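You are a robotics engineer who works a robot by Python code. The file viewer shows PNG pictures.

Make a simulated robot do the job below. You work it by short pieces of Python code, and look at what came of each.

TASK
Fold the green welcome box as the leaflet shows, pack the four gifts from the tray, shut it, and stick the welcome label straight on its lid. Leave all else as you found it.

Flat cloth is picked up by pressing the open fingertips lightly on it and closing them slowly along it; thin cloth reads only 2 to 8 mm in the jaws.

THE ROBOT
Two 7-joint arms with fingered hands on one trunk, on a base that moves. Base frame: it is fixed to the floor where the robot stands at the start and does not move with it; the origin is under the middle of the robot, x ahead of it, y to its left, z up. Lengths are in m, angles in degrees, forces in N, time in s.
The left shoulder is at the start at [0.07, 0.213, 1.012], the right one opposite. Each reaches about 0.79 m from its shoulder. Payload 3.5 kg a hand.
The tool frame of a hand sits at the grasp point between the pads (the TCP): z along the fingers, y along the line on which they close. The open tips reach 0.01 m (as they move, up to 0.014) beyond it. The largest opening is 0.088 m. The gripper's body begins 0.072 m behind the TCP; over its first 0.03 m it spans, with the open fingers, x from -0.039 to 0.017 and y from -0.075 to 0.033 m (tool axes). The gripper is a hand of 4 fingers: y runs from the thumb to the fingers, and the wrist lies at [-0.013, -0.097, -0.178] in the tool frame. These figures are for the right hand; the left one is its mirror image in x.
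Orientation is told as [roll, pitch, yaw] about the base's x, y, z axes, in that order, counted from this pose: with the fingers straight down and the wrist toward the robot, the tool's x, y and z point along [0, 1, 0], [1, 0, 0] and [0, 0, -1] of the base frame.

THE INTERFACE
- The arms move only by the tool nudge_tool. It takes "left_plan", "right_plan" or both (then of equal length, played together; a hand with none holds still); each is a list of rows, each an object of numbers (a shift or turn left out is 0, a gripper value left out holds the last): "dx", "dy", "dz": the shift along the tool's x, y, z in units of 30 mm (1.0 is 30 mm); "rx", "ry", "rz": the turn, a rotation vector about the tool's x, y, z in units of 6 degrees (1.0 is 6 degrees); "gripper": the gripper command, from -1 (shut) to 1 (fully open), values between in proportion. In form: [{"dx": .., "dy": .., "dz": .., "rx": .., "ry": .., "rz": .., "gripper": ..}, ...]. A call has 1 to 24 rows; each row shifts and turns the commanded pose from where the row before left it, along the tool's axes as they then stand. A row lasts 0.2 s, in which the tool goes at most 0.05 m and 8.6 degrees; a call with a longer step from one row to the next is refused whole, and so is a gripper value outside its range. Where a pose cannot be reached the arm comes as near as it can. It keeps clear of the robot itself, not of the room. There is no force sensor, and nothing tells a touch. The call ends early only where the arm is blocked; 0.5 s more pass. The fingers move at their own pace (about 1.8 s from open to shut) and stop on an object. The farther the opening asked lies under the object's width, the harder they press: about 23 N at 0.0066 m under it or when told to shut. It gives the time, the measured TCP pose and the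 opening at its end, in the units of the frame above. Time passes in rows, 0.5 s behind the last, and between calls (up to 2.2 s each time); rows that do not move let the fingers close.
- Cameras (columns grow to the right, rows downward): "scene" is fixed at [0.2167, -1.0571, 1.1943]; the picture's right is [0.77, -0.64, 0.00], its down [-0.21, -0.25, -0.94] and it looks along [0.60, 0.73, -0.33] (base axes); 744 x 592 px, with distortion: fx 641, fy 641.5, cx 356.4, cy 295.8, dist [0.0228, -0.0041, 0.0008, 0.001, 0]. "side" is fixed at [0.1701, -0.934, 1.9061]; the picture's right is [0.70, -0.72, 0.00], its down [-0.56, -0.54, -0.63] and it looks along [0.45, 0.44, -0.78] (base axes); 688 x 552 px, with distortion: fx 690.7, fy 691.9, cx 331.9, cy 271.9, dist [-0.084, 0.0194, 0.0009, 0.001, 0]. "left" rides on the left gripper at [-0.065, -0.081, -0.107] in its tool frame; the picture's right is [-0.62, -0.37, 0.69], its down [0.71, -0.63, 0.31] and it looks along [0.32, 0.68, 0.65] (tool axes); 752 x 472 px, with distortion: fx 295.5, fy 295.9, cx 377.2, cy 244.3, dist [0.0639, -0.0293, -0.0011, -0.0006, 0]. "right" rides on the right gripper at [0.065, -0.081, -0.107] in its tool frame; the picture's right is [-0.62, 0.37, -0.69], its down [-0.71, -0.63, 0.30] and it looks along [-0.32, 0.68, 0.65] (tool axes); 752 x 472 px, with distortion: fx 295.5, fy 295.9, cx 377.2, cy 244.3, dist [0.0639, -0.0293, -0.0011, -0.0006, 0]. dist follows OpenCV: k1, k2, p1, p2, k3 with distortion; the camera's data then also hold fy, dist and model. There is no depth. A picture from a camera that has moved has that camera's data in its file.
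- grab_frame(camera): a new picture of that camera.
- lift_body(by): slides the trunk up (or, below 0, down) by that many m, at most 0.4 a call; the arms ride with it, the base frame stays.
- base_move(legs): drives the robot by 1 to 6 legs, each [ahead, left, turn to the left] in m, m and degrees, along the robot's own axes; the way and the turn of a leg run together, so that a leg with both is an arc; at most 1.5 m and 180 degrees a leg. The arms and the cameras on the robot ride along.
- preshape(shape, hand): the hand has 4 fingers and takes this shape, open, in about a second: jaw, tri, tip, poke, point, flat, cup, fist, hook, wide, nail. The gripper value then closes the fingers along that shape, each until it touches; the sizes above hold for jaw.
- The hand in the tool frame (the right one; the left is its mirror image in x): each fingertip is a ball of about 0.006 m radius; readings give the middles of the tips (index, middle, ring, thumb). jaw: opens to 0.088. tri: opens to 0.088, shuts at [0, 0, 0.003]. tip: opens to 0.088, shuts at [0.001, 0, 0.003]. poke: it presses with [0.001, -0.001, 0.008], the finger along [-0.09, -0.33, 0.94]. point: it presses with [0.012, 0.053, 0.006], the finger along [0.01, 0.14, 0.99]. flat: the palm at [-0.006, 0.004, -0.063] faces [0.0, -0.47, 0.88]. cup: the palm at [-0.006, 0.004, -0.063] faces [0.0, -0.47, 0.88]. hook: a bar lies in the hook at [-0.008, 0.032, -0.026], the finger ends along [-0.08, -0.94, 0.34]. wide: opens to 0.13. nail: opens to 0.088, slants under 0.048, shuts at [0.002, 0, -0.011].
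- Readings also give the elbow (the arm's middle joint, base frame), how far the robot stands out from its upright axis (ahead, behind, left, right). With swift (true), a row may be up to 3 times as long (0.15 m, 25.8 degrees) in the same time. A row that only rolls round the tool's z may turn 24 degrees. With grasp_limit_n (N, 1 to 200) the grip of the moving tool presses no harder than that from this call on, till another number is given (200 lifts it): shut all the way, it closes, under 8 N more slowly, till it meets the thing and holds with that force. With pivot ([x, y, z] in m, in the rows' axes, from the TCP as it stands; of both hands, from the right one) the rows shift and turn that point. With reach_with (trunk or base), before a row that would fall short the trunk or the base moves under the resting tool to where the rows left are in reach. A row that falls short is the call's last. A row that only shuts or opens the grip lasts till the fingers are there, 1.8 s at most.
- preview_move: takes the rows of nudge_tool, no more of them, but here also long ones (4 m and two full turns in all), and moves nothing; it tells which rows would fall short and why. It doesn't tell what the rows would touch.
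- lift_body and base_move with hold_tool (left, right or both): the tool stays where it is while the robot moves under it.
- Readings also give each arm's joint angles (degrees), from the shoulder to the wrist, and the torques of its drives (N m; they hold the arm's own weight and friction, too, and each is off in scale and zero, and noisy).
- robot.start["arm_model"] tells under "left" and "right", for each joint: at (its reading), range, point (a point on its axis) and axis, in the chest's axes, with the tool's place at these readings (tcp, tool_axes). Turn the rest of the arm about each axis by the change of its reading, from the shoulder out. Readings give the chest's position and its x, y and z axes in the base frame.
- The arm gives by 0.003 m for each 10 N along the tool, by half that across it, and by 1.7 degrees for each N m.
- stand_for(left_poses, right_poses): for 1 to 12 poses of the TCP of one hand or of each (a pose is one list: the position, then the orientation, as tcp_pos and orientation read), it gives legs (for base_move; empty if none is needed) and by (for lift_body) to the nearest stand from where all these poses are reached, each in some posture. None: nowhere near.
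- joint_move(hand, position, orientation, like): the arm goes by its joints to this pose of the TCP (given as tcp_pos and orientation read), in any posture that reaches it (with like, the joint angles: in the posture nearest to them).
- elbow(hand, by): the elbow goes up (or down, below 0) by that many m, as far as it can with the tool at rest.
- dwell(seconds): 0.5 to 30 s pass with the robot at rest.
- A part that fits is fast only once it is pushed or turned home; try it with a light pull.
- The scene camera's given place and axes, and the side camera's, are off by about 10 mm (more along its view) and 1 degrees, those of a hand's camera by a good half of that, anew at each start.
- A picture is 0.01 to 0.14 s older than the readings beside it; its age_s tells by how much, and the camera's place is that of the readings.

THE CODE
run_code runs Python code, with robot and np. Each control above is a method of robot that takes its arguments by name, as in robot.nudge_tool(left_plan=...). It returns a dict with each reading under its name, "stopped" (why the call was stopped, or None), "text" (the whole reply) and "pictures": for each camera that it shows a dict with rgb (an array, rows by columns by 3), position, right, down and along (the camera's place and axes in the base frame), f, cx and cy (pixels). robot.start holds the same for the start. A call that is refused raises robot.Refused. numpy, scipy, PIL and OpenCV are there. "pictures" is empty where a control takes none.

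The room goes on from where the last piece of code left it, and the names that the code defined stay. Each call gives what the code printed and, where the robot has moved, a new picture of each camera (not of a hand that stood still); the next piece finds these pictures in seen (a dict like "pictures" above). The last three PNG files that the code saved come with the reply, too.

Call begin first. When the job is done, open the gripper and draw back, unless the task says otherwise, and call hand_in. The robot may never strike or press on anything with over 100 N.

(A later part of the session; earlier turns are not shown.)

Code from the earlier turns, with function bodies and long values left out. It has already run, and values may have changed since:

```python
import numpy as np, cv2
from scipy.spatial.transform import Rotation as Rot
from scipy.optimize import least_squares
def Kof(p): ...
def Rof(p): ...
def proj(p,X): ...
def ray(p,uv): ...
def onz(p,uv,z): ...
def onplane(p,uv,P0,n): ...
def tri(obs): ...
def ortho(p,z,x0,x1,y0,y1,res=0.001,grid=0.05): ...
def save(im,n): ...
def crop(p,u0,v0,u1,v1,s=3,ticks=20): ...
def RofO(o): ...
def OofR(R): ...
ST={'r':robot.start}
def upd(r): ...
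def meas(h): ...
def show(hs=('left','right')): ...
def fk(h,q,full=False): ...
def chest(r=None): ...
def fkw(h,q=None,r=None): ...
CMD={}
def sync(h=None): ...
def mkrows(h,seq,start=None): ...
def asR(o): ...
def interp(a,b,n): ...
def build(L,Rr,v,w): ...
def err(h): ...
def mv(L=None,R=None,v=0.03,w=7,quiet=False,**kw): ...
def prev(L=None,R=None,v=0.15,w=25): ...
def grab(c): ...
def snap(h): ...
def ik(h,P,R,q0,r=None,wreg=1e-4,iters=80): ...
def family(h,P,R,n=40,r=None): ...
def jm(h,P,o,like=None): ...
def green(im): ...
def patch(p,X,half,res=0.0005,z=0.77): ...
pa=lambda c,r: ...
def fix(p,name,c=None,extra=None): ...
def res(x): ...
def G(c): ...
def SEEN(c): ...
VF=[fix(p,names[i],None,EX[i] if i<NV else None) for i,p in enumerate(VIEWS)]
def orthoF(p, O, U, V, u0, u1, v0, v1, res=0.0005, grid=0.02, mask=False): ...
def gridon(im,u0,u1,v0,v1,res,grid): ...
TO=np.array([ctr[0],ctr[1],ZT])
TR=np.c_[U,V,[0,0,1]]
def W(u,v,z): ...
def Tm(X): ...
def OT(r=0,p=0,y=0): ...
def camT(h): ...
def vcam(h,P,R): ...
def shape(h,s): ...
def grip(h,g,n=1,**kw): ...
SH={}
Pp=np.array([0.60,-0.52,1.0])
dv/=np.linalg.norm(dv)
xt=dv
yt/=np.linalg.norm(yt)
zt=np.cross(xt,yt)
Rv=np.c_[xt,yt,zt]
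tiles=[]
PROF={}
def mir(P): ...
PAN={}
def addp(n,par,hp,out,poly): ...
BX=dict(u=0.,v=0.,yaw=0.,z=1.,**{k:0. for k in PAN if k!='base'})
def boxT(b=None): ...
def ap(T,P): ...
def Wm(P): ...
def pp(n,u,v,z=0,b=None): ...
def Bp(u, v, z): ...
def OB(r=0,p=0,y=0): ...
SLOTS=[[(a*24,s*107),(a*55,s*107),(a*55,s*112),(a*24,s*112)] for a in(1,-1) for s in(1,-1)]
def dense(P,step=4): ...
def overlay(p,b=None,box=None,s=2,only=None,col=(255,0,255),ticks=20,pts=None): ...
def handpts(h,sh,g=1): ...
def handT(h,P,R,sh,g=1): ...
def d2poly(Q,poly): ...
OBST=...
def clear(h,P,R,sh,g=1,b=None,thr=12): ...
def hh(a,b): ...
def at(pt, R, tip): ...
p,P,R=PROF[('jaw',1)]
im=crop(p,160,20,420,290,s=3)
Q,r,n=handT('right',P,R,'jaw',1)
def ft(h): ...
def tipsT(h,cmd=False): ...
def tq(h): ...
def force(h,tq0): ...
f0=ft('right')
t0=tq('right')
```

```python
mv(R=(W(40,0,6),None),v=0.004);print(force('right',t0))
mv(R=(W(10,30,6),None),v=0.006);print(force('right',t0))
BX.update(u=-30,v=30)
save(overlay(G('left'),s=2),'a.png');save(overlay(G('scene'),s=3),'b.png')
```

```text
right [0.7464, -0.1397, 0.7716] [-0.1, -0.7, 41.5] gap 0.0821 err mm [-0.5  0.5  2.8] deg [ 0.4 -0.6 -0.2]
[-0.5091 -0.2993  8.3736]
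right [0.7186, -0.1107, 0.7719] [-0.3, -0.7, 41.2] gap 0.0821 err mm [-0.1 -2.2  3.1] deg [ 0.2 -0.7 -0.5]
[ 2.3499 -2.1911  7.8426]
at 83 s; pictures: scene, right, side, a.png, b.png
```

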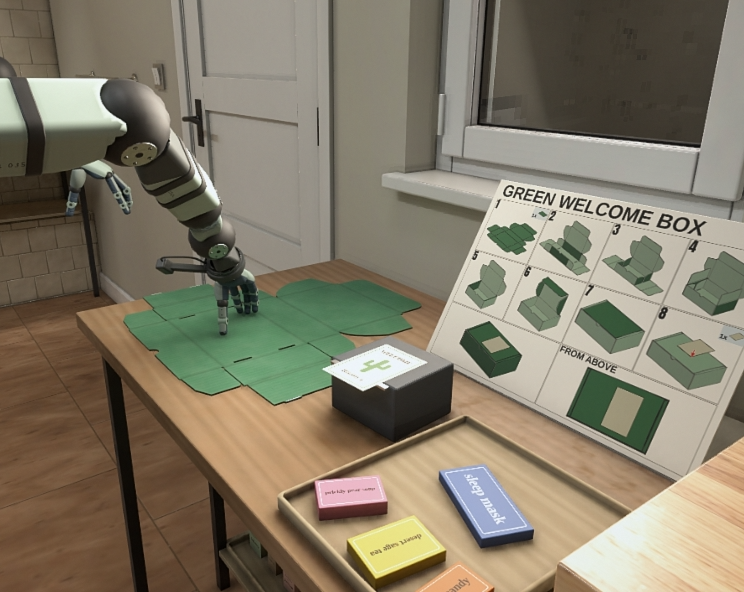

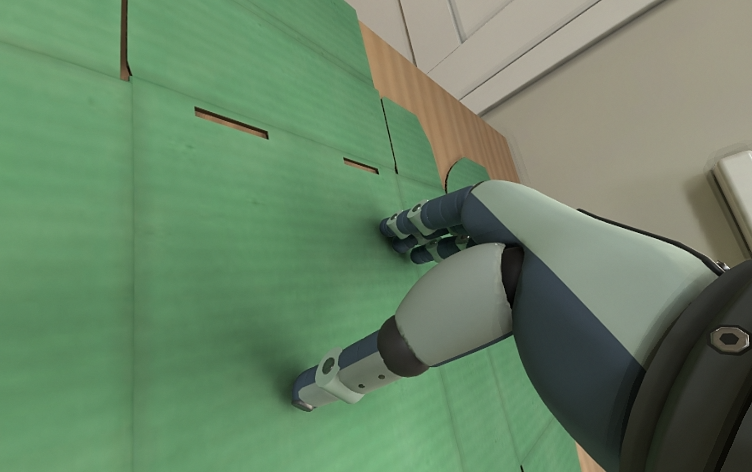

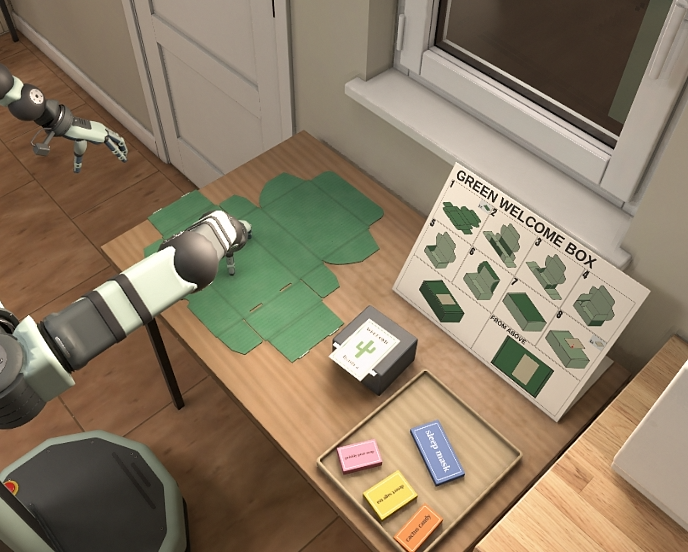

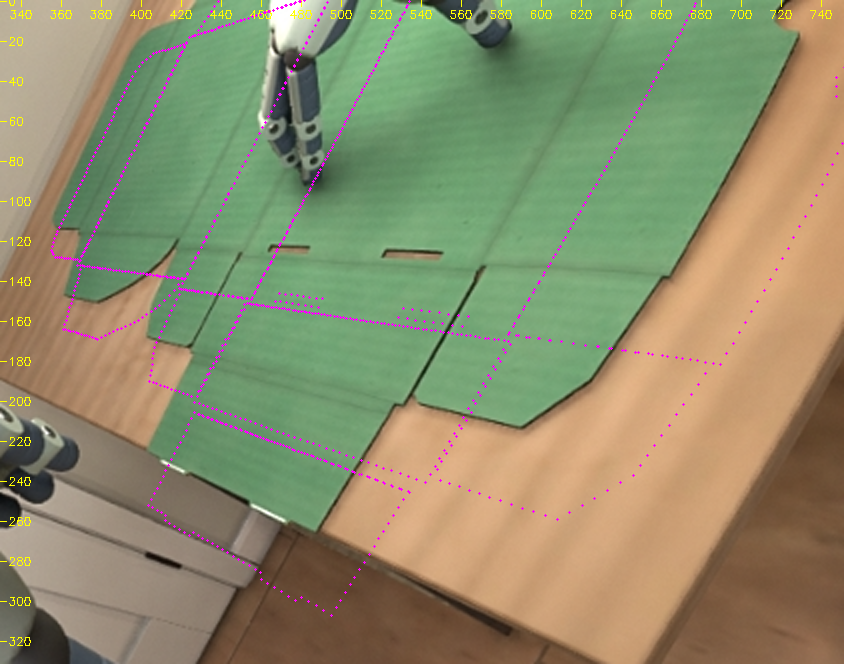

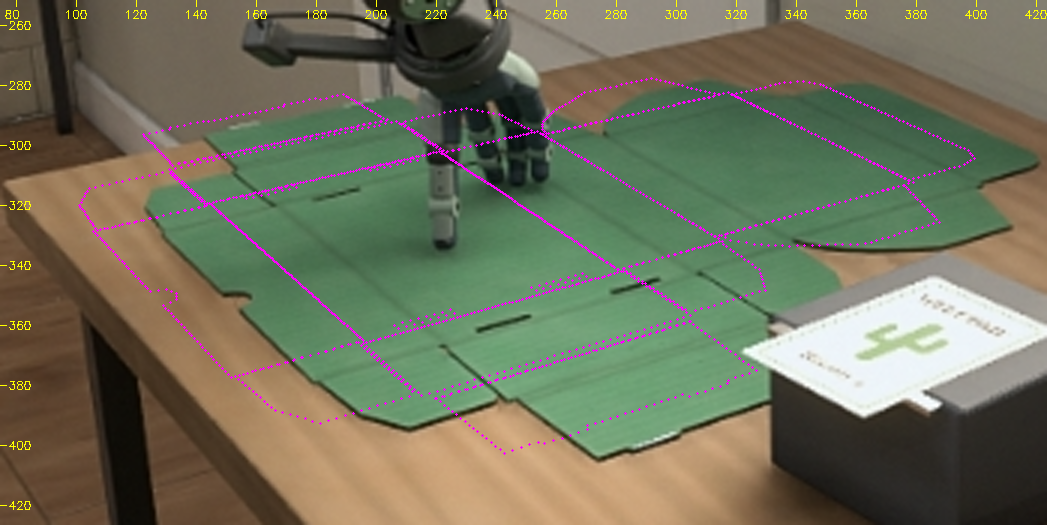

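```python
BX.update(u=0,v=0)
mv(R=(W(10,-40,60),None))
shape('right','flat');grip('right',1);print(ft('right'))
TIPF=np.array([-9,88,-18.])
Rf=OT(0,-5,45)
mv(R=at([50,10,22],Rf,TIPF))
mv(R=at([50,10,16],Rf,TIPF));t0=tq('right');f0=ft('right');print(tipsT('right',True))
for z in[12,10,8,6,4,2]:
    mv(R=at([50,10,z],Rf,TIPF),v=0.004,quiet=True)
    print(z,np.round(err('right')[0]*1000,1),np.round(ft('right')-f0,1).tolist(),np.round(force('right',t0),1))
    if force('right',t0)[2]>5:break
mv(R=at([35,25,z],Rf,TIPF),v=0.005);print(force('right',t0),np.round(ft('right')-f0,1).tolist())
save(overlay(G('left'),s=2),'a.png');save(overlay(G('scene'),s=3),'b.png')
```

```text
right [0.7145, -0.178, 0.8242] [0.0, 0.0, 41.6] gap 0.0821 err mm [-0.2  0.4  1.4] deg [-0.  -0.  -0.1]
[[ 10.4  80.9 -19.6]
 [ -9.   89.2 -15.8]
 [-27.5  82.2 -19.8]
 [ 34.2  47.4 -40.1]]
right [0.6876, -0.1811, 0.761] [0.5, -4.8, 41.5] gap 0.0 err mm [0.4 0.3 1.8] deg [ 0.2  0.5 -0.2]
right [0.6884, -0.1816, 0.7549] [0.5, -4.8, 41.5] gap 0.0 err mm [ 1.2 -0.2  1.7] deg [ 0.2  0.5 -0.2]
[[ 31.1822  18.6179  16.9751]
 [ 50.4386   9.4486  11.1747]
 [ 58.8849  -7.278   17.2876]
 [-10.5083  10.5857  34.4774]]
12 [-0.7  1.   0.6] [[0.0, 0.0, 0.0], [0.0, 0.0, 0.0], [0.0, 0.0, 0.0], [0.0, 0.0, 0.0]] [-0.5 -0.3  0.7]
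10 [0.8 0.3 1.1] [[0.0, 0.0, 0.0], [0.6, 0.0, -1.4], [0.0, 0.0, 0.0], [0.0, 0.0, 0.0]] [-0.6 -0.7  1.2]
8 [ 1.1 -0.8  1.4] [[0.0, 0.0, 0.0], [-0.1, 1.1, -1.5], [0.0, 0.0, 0.0], [0.0, 0.0, 0.0]] [-0.2  0.2  1.3]
6 [ 0.5 -1.2  1.7] [[0.0, 0.0, 0.0], [0.8, 0.7, -2.0], [0.0, 0.0, 0.0], [0.0, 0.0, 0.0]] [0.1 0.7 0.6]
4 [ 1.1  1.2 -0.6] [[0.0, 0.0, 0.0], [0.2, 3.5, -5.4], [0.0, 0.0, 0.0], [0.0, 0.0, 0.0]] [ 1.3  1.2 -0.9]
2 [1.2 0.9 0.9] [[-0.2, -0.5, -1.9], [0.6, 3.2, -4.6], [0.0, 0.0, 0.0], [0.0, 0.0, 0.0]] [1.7 1.6 1.6]
right [0.675, -0.1667, 0.7408] [0.1, -5.6, 41.4] gap 0.0 err mm [ 1.9 -1.2  1.6] deg [ 0.5 -0.4 -0.3]
[3.987  0.2739 2.4027] [[-0.2, -0.5, -1.9], [0.9, 2.6, -3.6], [0.1, 0.5, -0.9], [0.0, 0.0, 0.0]]
at 94 s; pictures: scene, right, side, a.png, b.png
```

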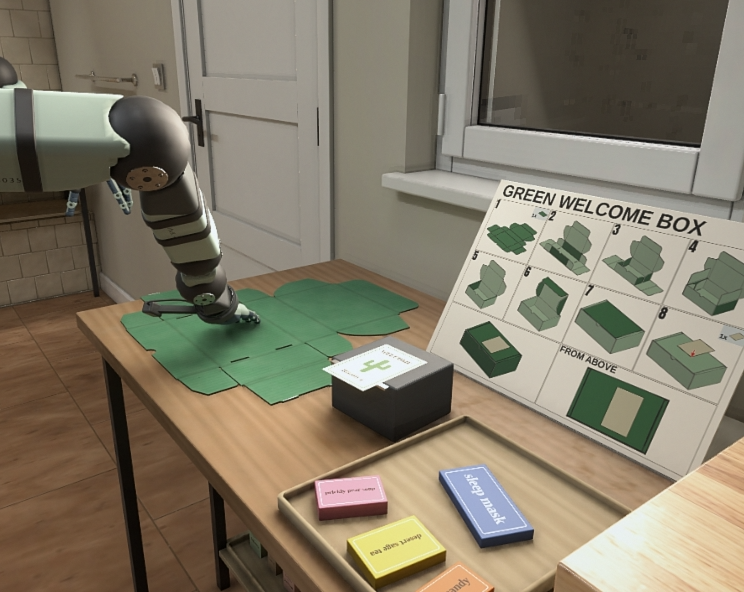

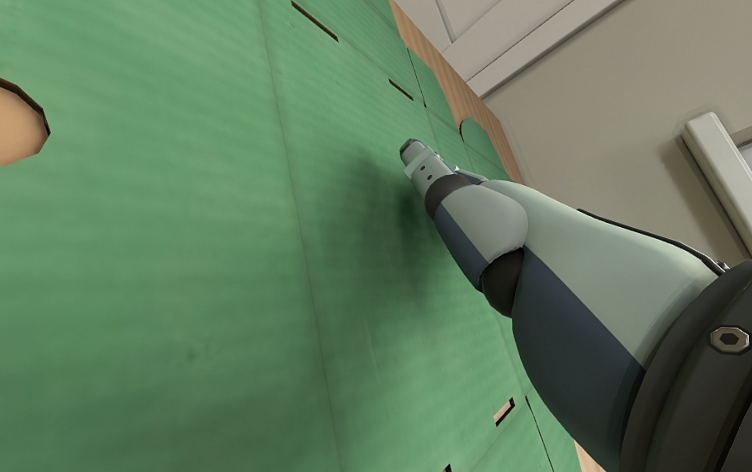

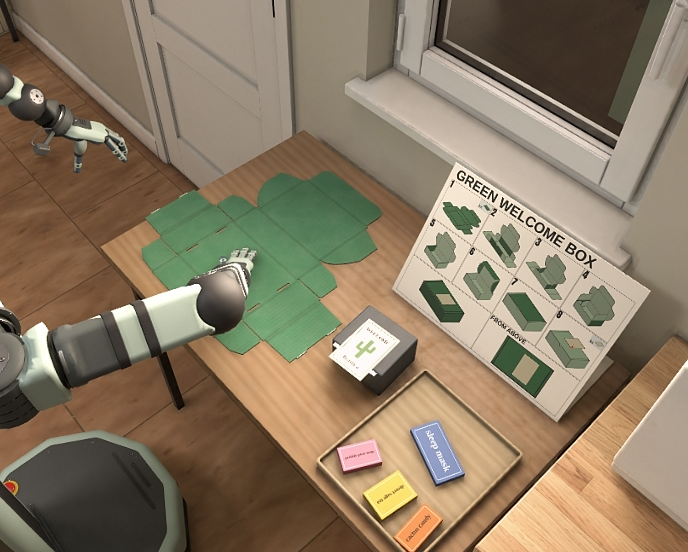

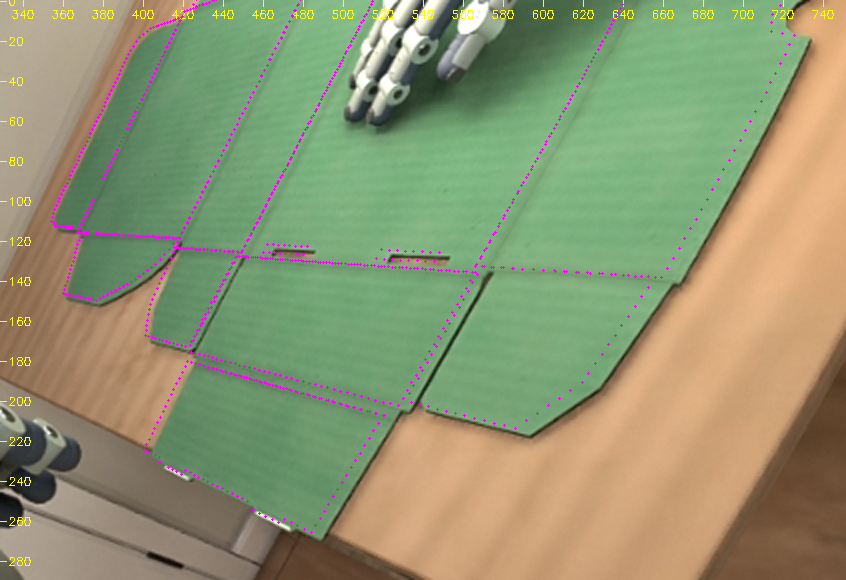

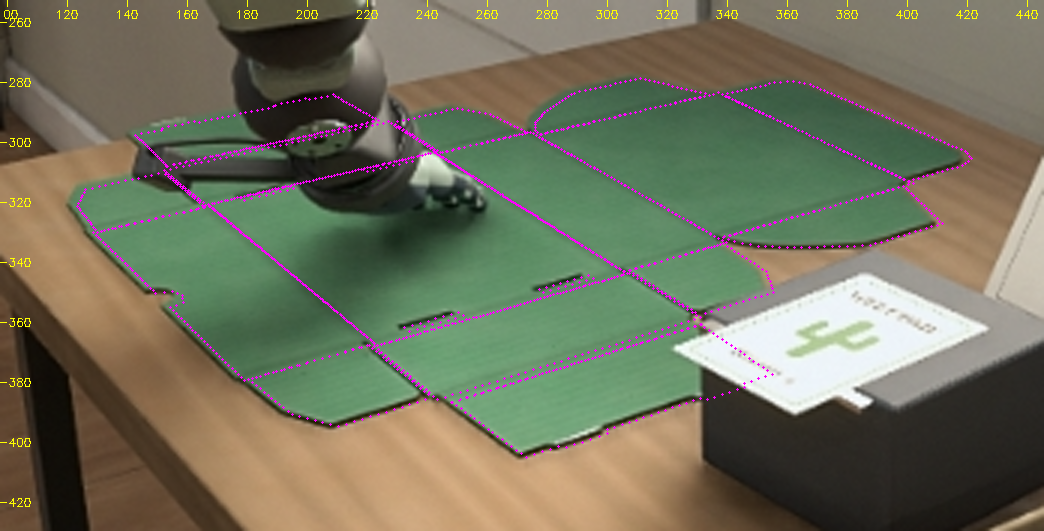

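```python
from scipy.ndimage import map_coordinates
GR={'left':1,'right':1}
def occl():
    S=[];Rr=[]
    for h in('left','right'):
        sh=ST['r'][h+'_shape'];sh=sh if sh in('jaw','tri','tip','wide','point','flat','nail') else 'jaw'
        g=np.clip(ST['r'][h+'_finger_gap']/(0.13 if sh=='wide' else 0.088)*2-1,-1,1)
        Q,r,n=handT(h,*CMD[h],sh,g);P,R,pts,axs=fkw(h);A=Tm(pts)
        arm=np.vstack([np.linspace(A[1],A[3],12),np.linspace(A[3],A[4],10),np.linspace(A[4],A[5],4)])
        S.append((np.vstack([Q[::2],arm]),np.r_[r[::2]+3,np.full(len(arm),58)],np.r_[n[::2],['arm']*len(arm)],h))
    return S
def visible(p,X,b,own,OC):
    o=Tm(p['position']);T=boxT(b);vis=np.ones(len(X),bool);D=X-o;Ln=np.linalg.norm(D,axis=1);D=D/Ln[:,None]
    for k,q in PAN.items():
        Ti=np.linalg.inv(T[k]);ol=ap(Ti,o);Dl=D@Ti[:3,:3].T
        t=-ol[2]/np.where(abs(Dl[:,2])<1e-9,1e-9,Dl[:,2]);m=(t>0)&(t<Ln-5)&(own!=k)
        if m.any():
            H=ol+Dl[m]*t[m,None];H[:,2]=0;vis[np.where(m)[0][d2poly(H,q['poly'])<1.0]]=False
    for Q,r,n,h in OC:
        if p.get('hand')==h: k=~np.isin(n,['cam','arm','wrist','flange']);Q,r=Q[k],r[k]
        t=(Q-o)@D.T;d2=((Q-o)**2).sum(1)[:,None]-t*t;vis&=~((d2<r[:,None]**2)&(t>0)&(t<Ln[None]+5)).any(0)
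    for k in('disp','label'):
        lo,hi=map(np.array,OBST[k]);t1=(lo-o)/D;t2=(hi-o)/D;tn=np.minimum(t1,t2).max(1);tf=np.maximum(t1,t2).min(1);vis&=~((tn<tf)&(tn>0)&(tn<Ln))
    return vis
def samples(only=None):
    E=[]
    for n,q in PAN.items():
        if only and n not in only: continue
        polys=[q['poly']]+([np.c_[np.array(s,float),np.zeros(4)] for s in SLOTS] if n=='base' else [])
        for P in polys:
            for a,b in zip(P,np.roll(P,-1,0)):
                L=np.linalg.norm(b-a)
                if L<9: continue
                k=max(1,int(L/7))
                for s in (np.arange(k)+.5)/k: E.append((n,a+(b-a)*s,(b-a)/L))
    return np.array([e[0] for e in E]),np.array([e[1] for e in E]),np.array([e[2] for e in E])
def fit(ps,keys,ks=(14,8,4,3),only=None,b0=None,apply=True,prior=None):
    b=dict(b0 or BX);N,P,Dv=samples(only);OC=[p.get('oc') or occl() for p in ps]
    for k in keys:b.setdefault(k,0.)
    labs=[cv2.GaussianBlur(cv2.cvtColor(p['rgb'],cv2.COLOR_RGB2LAB).astype(np.float32),(0,0),0.8) for p in ps]
    def world(b,Pl,N=N):
        T=boxT(b);X=np.zeros_like(Pl)
        for n in set(N): m=N==n;X[m]=ap(T[n],Pl[m])
        return X
    for K in ks:
        X=world(b,P);X2=world(b,P+Dv);C=[]
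        for p,lab,oc in zip(ps,labs,OC):
            uv=proj(p,Wm(X));t=proj(p,Wm(X2))-uv;t/=np.linalg.norm(t,axis=1,keepdims=True)+1e-9;nn=np.c_[-t[:,1],t[:,0]];H,Wd=lab.shape[:2]
            m=visible(p,X,b,N,oc)&(uv[:,0]>K)&(uv[:,1]>K)&(uv[:,0]<Wd-K)&(uv[:,1]<H-K)
            if not m.any(): C.append(None);continue
            s=np.arange(-K-1,K+1.01,.5);pts=uv[m,None]+nn[m,None]*s[None,:,None]
            I=np.stack([sum(map_coordinates(lab[...,c],[pts[...,1]+j*t[m,1,None],pts[...,0]+j*t[m,0,None]],order=1,mode='nearest') for j in(-1.5,0,1.5))/3 for c in range(3)],-1)
            dI=I[:,4:]-I[:,:-4];g=np.sqrt((0.4*dI[...,0])**2+(1.5*dI[...,1])**2);gr=np.minimum(I[:,4:,1],I[:,:-4,1])<121;g=g*gr;s=s[2:-2]
            i=(g*np.exp(-0.5*(s/(K*0.9))**2)).argmax(1);gm=g[np.arange(len(i)),i];w=np.clip((gm-3)/15,0,1)
            C.append((np.where(m)[0],uv[m]+nn[m]*s[i,None],nn[m],w))
        x0=np.array([b[k] for k in keys])
        def f(x):
            bb=dict(b);bb.update(zip(keys,x));X=Wm(world(bb,P))
            return np.concatenate([((proj(p,X[c[0]])-c[1])*c[2]).sum(1)*c[3] for p,c in zip(ps,C) if c is not None]+[(x-x0)*0.05])
        so=least_squares(f,x0,loss='cauchy',f_scale=max(1,K/4),max_nfev=12);b.update(zip(keys,map(float,so.x)))
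    sd=np.sqrt(np.diag(np.linalg.inv(so.jac.T@so.jac+1e-9*np.eye(len(keys)))))
    print('fit',{k:f'{b[k]:.1f}±{s:.1f}' for k,s in zip(keys,sd)},'rms',round(float(np.sqrt(np.mean(so.fun**2))),2))
    if apply: BX.update(b)
    return b
def ALL(cs=('left','right','scene','side')):
    ps=[G(c) for c in cs];oc=occl()
    for p in ps:p['oc']=oc
    return ps
def panel(ps,name='ov.png',b=None,only=None,Hh=520,pts=None):
    ims=[]
    for p in ps:
        try: im=overlay(p,b=b,s=3 if p['name'] in('scene','side') else 2,only=only,pts=pts,ticks=40)
        except Exception: continue
        f=min(Hh/im.shape[0],780/im.shape[1]);im=cv2.resize(im,None,fx=f,fy=f,interpolation=cv2.INTER_AREA);o=np.zeros((Hh,780,3),np.uint8);o[:im.shape[0],:im.shape[1]]=im[:Hh,:780];ims.append(o)
    if len(ims)%2: ims.append(ims[0]*0)
    save(np.vstack([np.hstack(ims[i:i+2]) for i in range(0,len(ims),2)]),name)
ps=ALL();fit(ps,['u','v','yaw'])
mv(R=at([35,25,-5],Rf,TIPF),v=0.004);print(force('right',t0),np.round(ft('right')-f0,1).tolist())
mv(R=at([25,35,-5],Rf,TIPF),v=0.004);print(force('right',t0),np.round(ft('right')-f0,1).tolist())
ps=ALL();BX['u']-=6;BX['v']+=6;fit(ps,['u','v','yaw']);panel(ps)
```

```text
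fit {'u': '-4.3±0.1', 'v': '2.3±0.1', 'yaw': '0.6±0.0'} rms 0.52
right [0.6746, -0.1661, 0.736] [0.0, -6.6, 41.3] gap 0.0 err mm [ 1.5 -0.6  3.8] deg [ 1.1 -1.2 -0.4]
[ 2.6248 -0.8216  8.9245] [[-0.7, 0.7, -2.6], [1.0, 4.0, -5.3], [-0.7, 1.1, -0.4], [0.0, 0.0, 0.0]]
right [0.6688, -0.1569, 0.7385] [0.1, -6.7, 40.9] gap 0.0 err mm [ 5.1 -1.9  6.3] deg [ 1.2 -1.2 -0.8]
[ 5.551  -1.6628  9.9904] [[0.7, 0.9, -2.1], [-0.5, 2.5, -4.3], [0.9, -0.1, 0.6], [0.0, 0.0, 0.0]]
fit {'u': '-6.3±0.1', 'v': '6.2±0.1', 'yaw': '0.3±0.0'} rms 0.55
at 96 s; pictures: scene, right, side, ov.png
```

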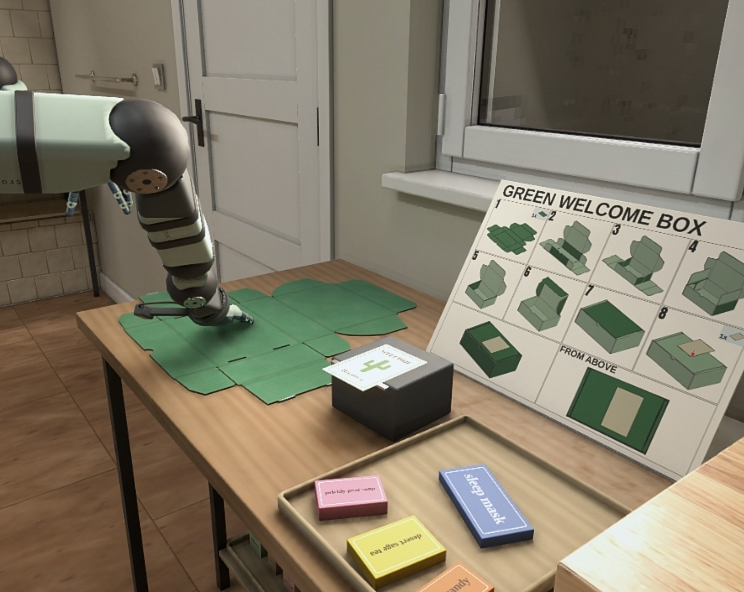

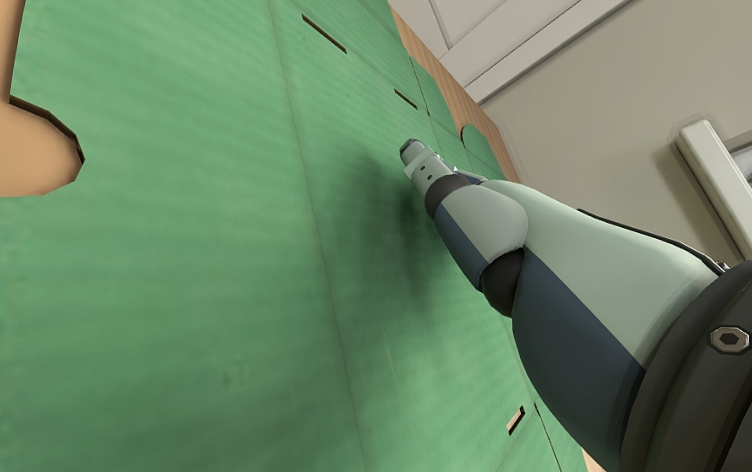

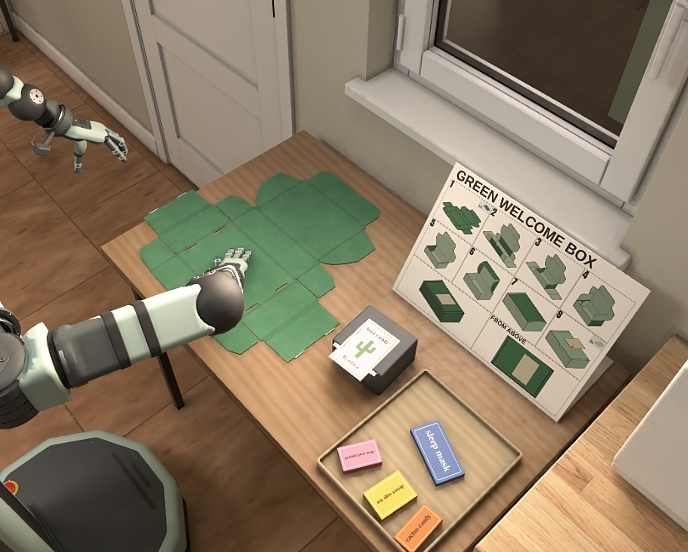

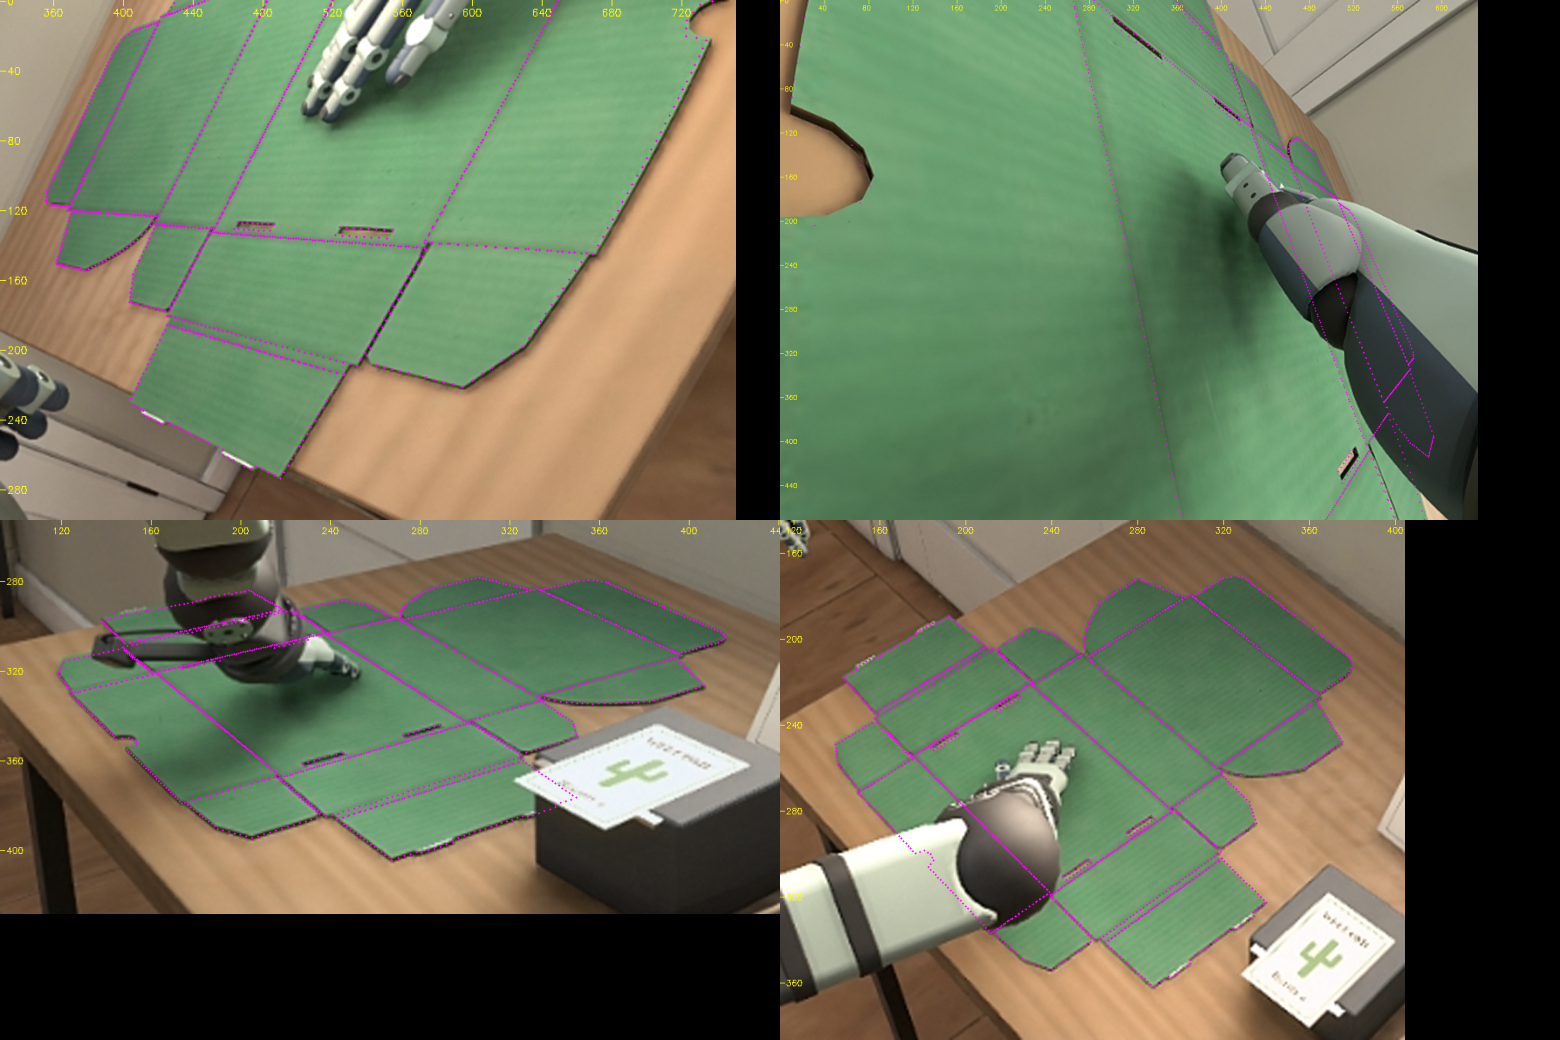

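```python
tp=np.array([25,35,-5.])
for i in range(3):
    d=np.array([-100-BX['u'],122-BX['v'],0]);d=d/np.linalg.norm(d)*min(np.linalg.norm(d),[15,25,30][i])
    tp=tp+d;mv(R=at(tp,Rf,TIPF),v=0.005);print(force('right',t0))
    ps=ALL(('left','scene','side'));BX['u']+=d[0]*.7;BX['v']+=d[1]*.7;fit(ps,['u','v','yaw'],ks=(20,14,8,4,3))
panel(ps)
```

```text
right [0.659, -0.1455, 0.7384] [0.0, -6.9, 40.7] gap 0.0 err mm [ 4.  -2.7  6.2] deg [ 1.3 -1.4 -1. ]
[ 6.4945 -1.3421 10.0884]
fit {'u': '-13.1±0.1', 'v': '12.4±0.2', 'yaw': '-0.8±0.0'} rms 0.45
right [0.6441, -0.1234, 0.7394] [0.1, -6.9, 40.8] gap 0.0 err mm [ 3.5 -1.   7.2] deg [ 1.3 -1.4 -0.9]
[ 5.9303 -1.3637 10.4467]
fit {'u': '-18.7±0.1', 'v': '18.7±0.2', 'yaw': '-0.9±0.0'} rms 0.45
right [0.6271, -0.0973, 0.7387] [0.1, -7.1, 40.6] gap 0.0 err mm [3.7 0.5 6.5] deg [ 1.5 -1.5 -1.1]
[ 6.5525 -0.7748 10.722 ]
fit {'u': '-26.0±0.1', 'v': '26.2±0.2', 'yaw': '-1.0±0.0'} rms 0.45
at 100 s; pictures: scene, right, side, ov.png
```

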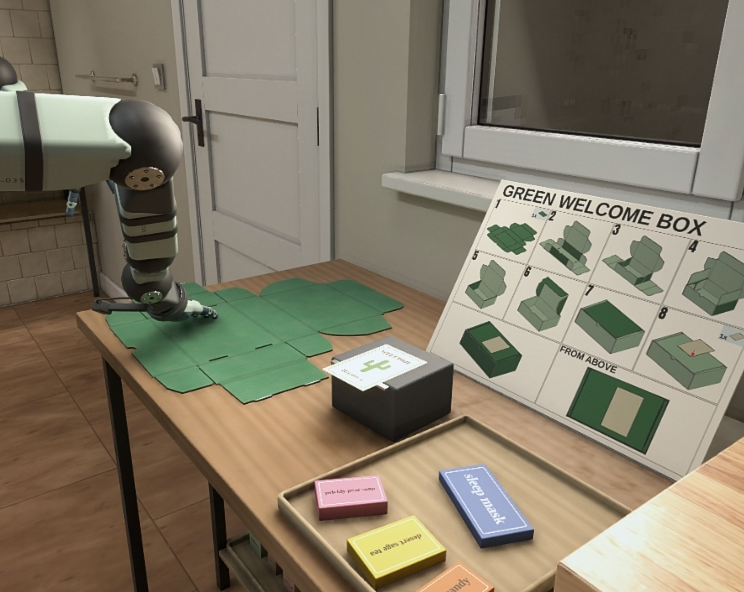

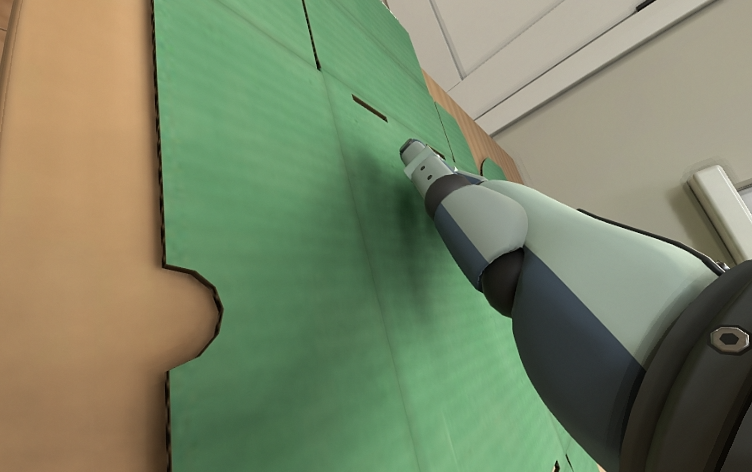

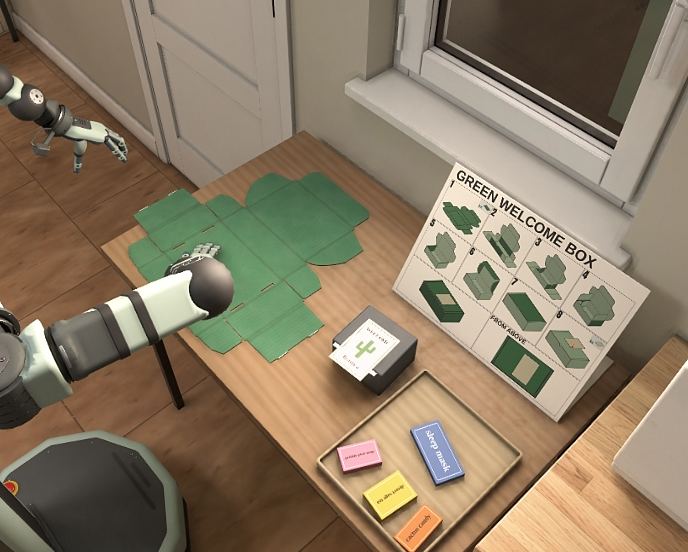

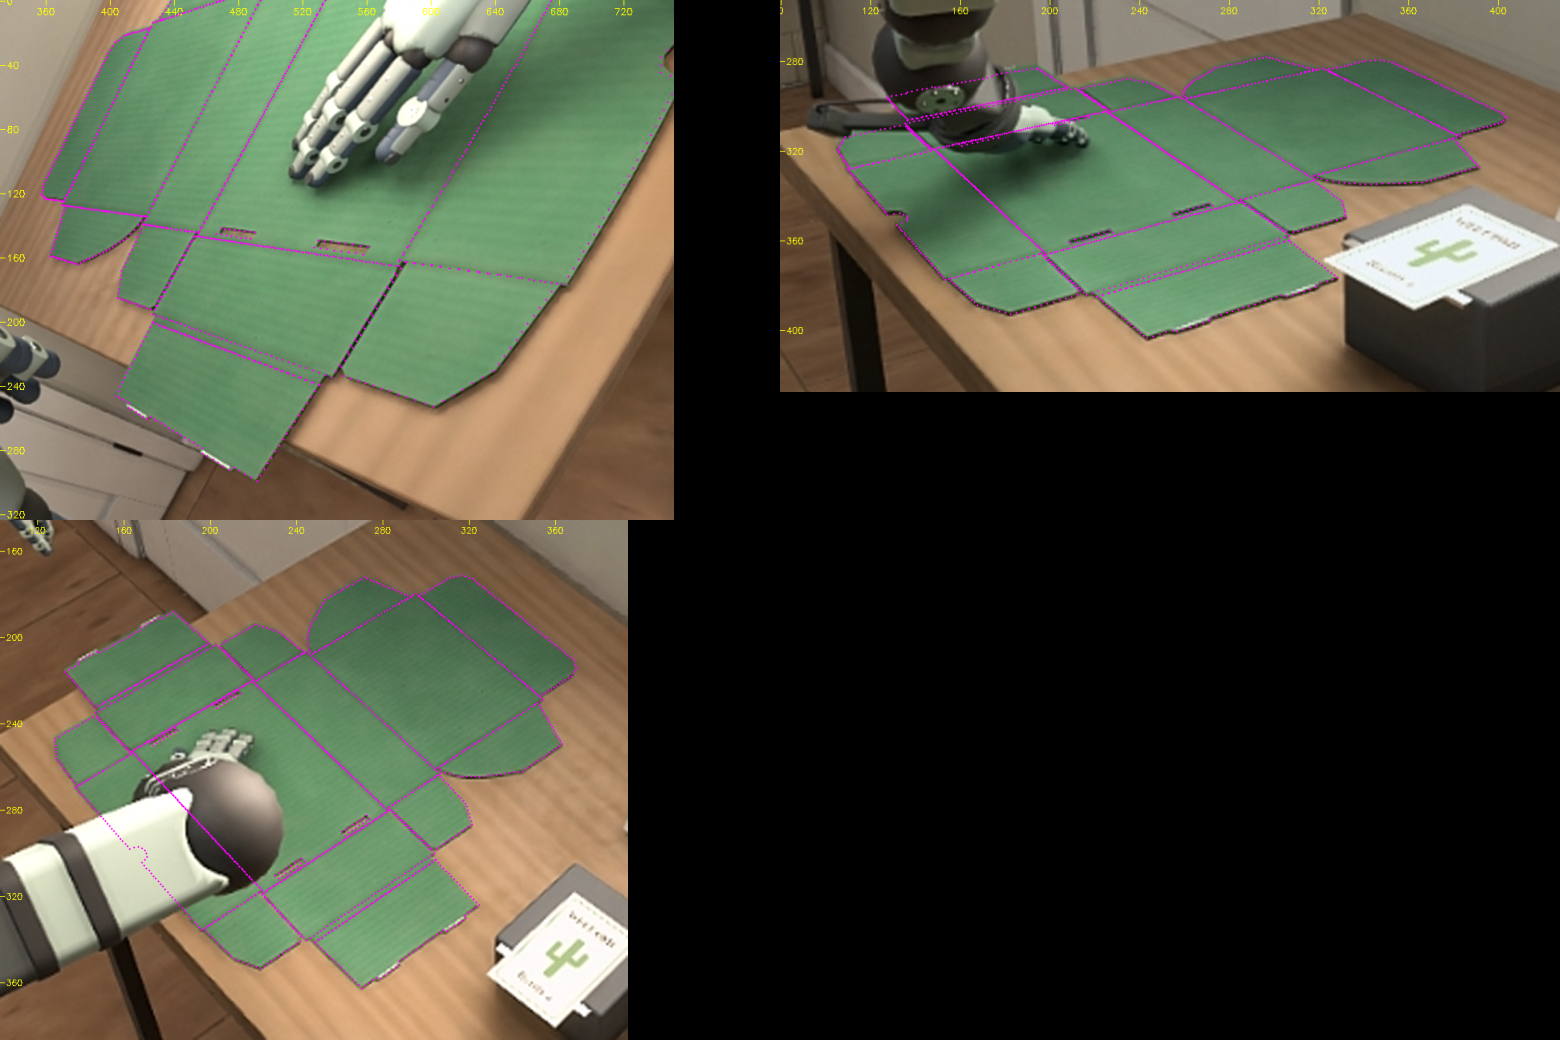

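```python
mv(R=at(tp+[0,0,60],Rf,TIPF),v=0.015)
mv(R=(W(-80,-200,160),OT(0,0,10)))
shape('right','jaw');shape('left','tip');grip('left',1);print(ft('left'))
ps=ALL();fit(ps,['u','v','yaw'])
def press(h,pt,R,tip,F=5,zmin=-6,step=1.5,z0=None):
    pt=np.array(pt,float);k={'left':'L','right':'R'}[h]
    mv(**{k:at(pt+[0,0,9],R,tip)},v=0.012,quiet=True);mv(**{k:at(pt+[0,0,5],R,tip)},v=0.004,quiet=True);t0=tq(h);TQ0[h]=t0
    dz=2
    while True:
        mv(**{k:at(pt+[0,0,dz],R,tip)},v=0.004,quiet=True);f=force(h,t0)
        if f[2]>F or dz-step<zmin: break
        dz-=step
    print(h,'pressed dz',dz,'F',np.round(f,1));return pt+[0,0,dz]
TQ0={}
Rl=OB(0,0,0);TIP0=np.array([0,-1,2.])
mv(L=at(Bp(-2,107,40),Rl,TIP0))
lp=press('left',Bp(-2,107,7),Rl,TIP0,F=4);print(tipsT('left',True)-[BX['u'],BX['v'],0])
lp=lp+[-10,15,0];mv(L=at(lp,Rl,TIP0),v=0.005);print(force('left',TQ0['left']))
ps=ALL();BX['u']-=5;BX['v']+=7;fit(ps,['u','v','yaw'],ks=(20,14,8,4,3));panel(ps)
```

```text
right [0.6237, -0.0973, 0.7933] [0.3, -4.8, 41.7] gap 0.0 err mm [0.3 0.5 1.1] deg [0.1 0.3 0. ]
right [0.6145, -0.3356, 0.9219] [0.2, 0.1, 6.8] gap 0.0 err mm [-1.2 -2.6 -0.9] deg [0.2 0.1 0.1]
[[  0.1  47.9   2.1]
 [  7.   -3.8 -38.7]
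 [ 21.1  -5.7 -46.8]
 [ -0.3 -50.3   1.4]]
fit {'u': '-28.1±0.1', 'v': '26.3±0.1', 'yaw': '-0.8±0.0'} rms 0.44
left [0.6875, -0.0037, 0.8054] [-0.1, -0.2, -4.1] gap 0.0858 err mm [ 0.4 -0.4  0.6] deg [-0.1 -0.2  0. ]
left pressed dz -5.5 F [-0.5  0.2  3.9]
[[ 51.6746 105.8457   2.5   ]
 [ -3.1097 114.0586  42.2   ]
 [ -4.8005 128.1852  50.3   ]
 [-50.7083 107.7635   2.6   ]]
left [0.6782, 0.0089, 0.7702] [-0.3, 0.1, -4.0] gap 0.076 err mm [ 0.2 -3.4  3.9] deg [-0.3  0.1  0.1]
[ 1.9151 -3.155   7.0913]
fit {'u': '-33.5±0.1', 'v': '33.3±0.1', 'yaw': '-1.8±0.0'} rms 0.42
at 121 s; pictures: scene, right, left, side, ov.png
```

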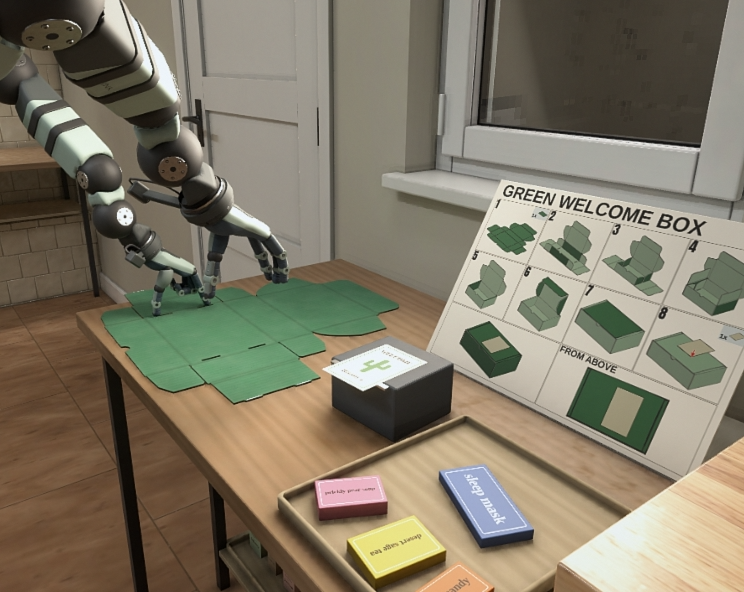

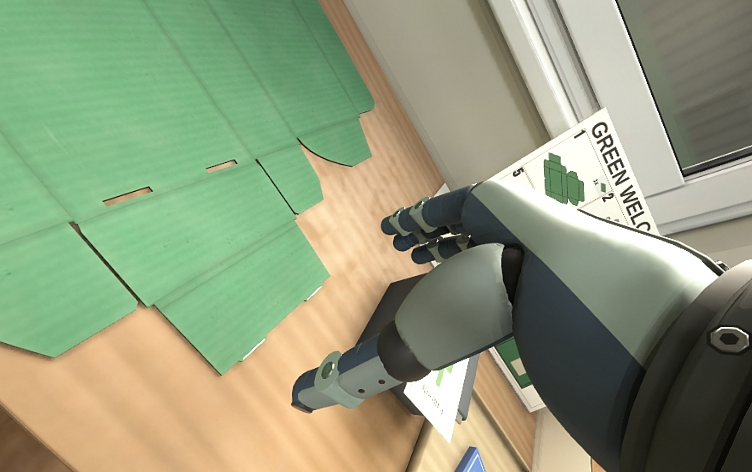

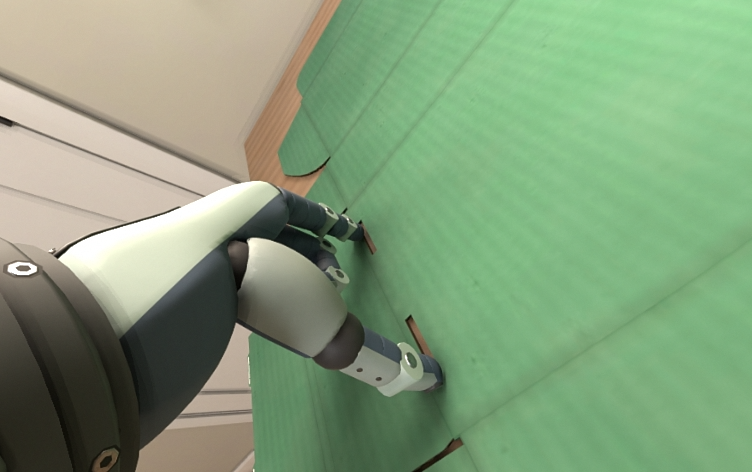

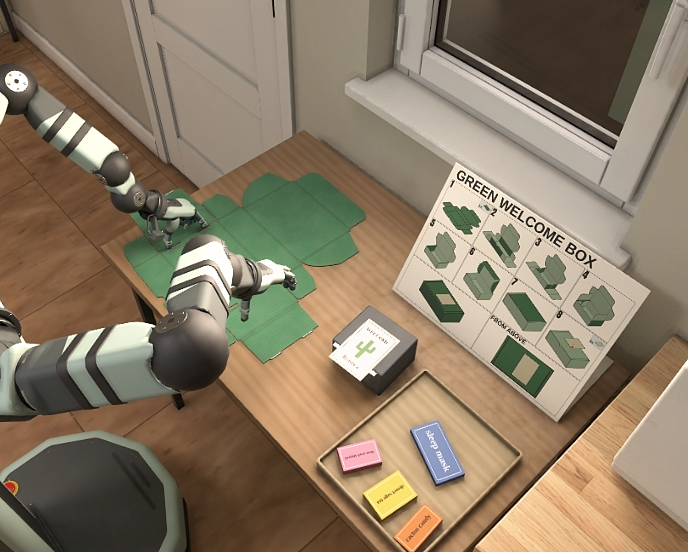

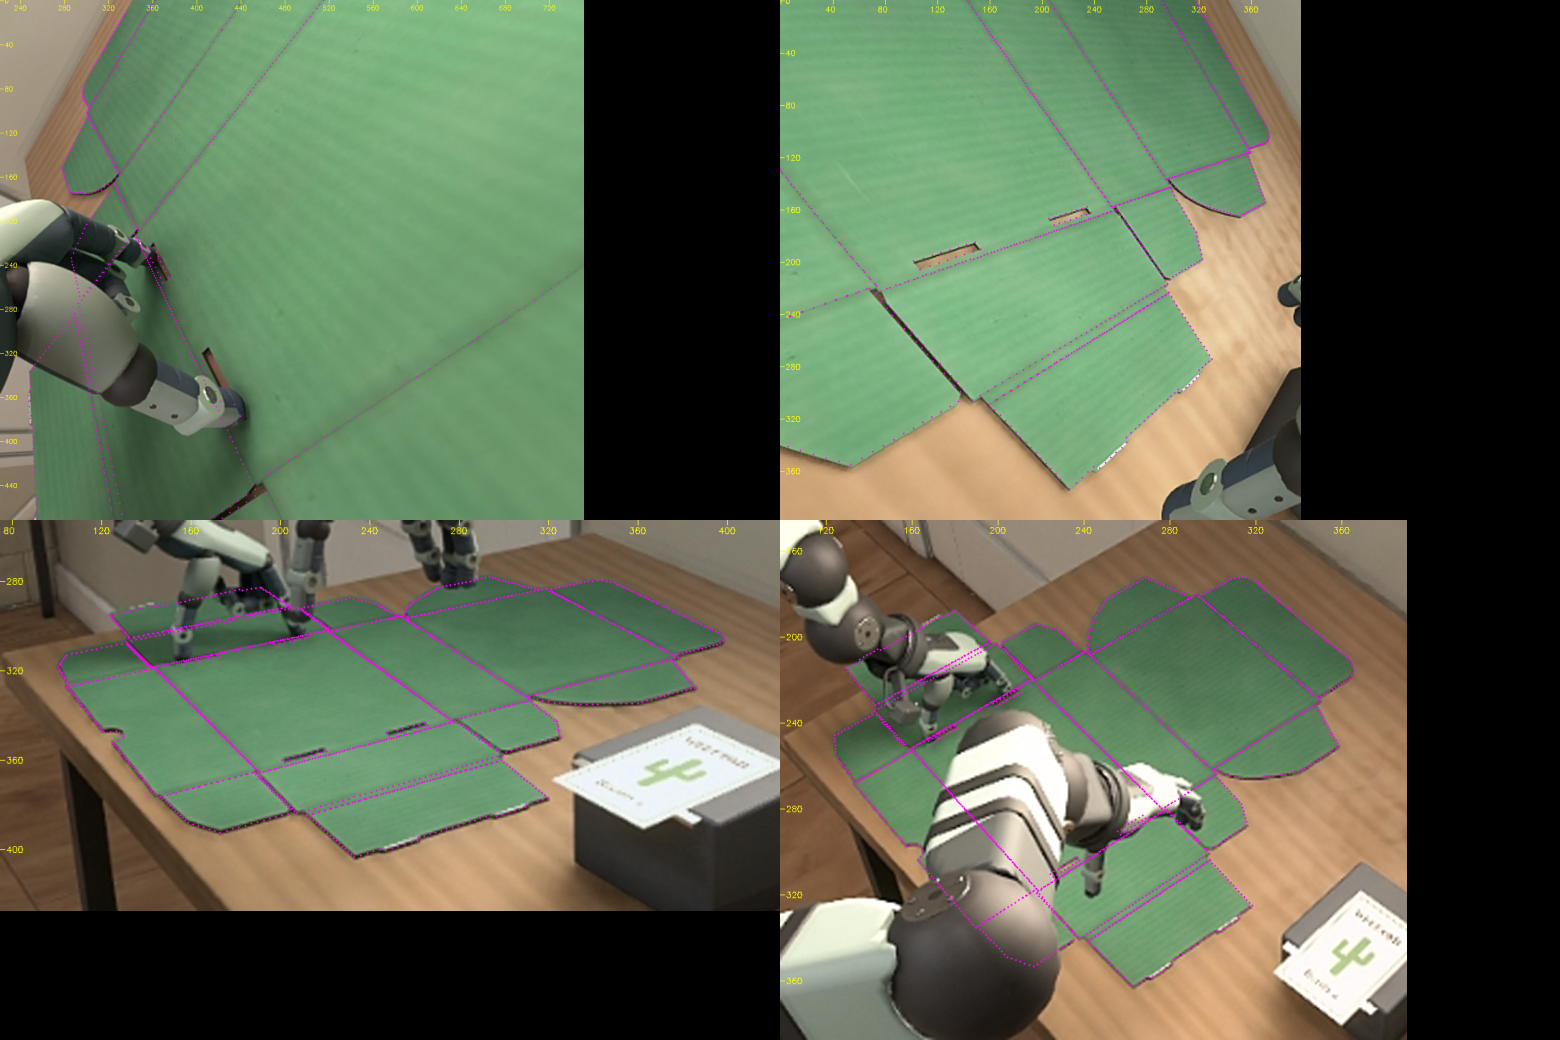

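```python
for d in([-20,14,0],[-22,15,0],[-22,15,0]):
    lp=lp+d;mv(L=at(lp,Rl,TIP0),v=0.005);print(force('left',TQ0['left']))
    ps=ALL(('right','scene','side'));BX['u']+=d[0]*.8;BX['v']+=d[1]*.8;fit(ps,['u','v','yaw'],ks=(20,14,8,4,3))
panel(ps)
```

```text
left [0.6608, 0.0246, 0.7707] [-0.3, 0.2, -3.8] gap 0.0782 err mm [ 1.9 -2.8  4.4] deg [-0.3  0.2  0.3]
[ 3.9787 -2.4376  7.1122]
fit {'u': '-42.0±0.1', 'v': '41.0±0.2', 'yaw': '-1.7±0.0'} rms 0.5
left [0.6401, 0.0415, 0.7691] [-0.2, 0.0, -4.0] gap 0.0711 err mm [ 2.4 -2.1  2.8] deg [-0.2  0.   0.1]
[ 4.9977 -1.5479  5.5565]
fit {'u': '-47.9±0.1', 'v': '45.3±0.2', 'yaw': '-1.4±0.0'} rms 0.52
left [0.6204, 0.0545, 0.7707] [-0.3, -0.9, -4.1] gap 0.0705 err mm [ 3.8 -5.4  4.4] deg [-0.4 -0.9  0. ]
[ 6.8961 -0.8563  9.772 ]
fit {'u': '-63.1±0.1', 'v': '52.6±0.2', 'yaw': '0.4±0.0'} rms 0.5
at 133 s; pictures: scene, left, side, ov.png
```

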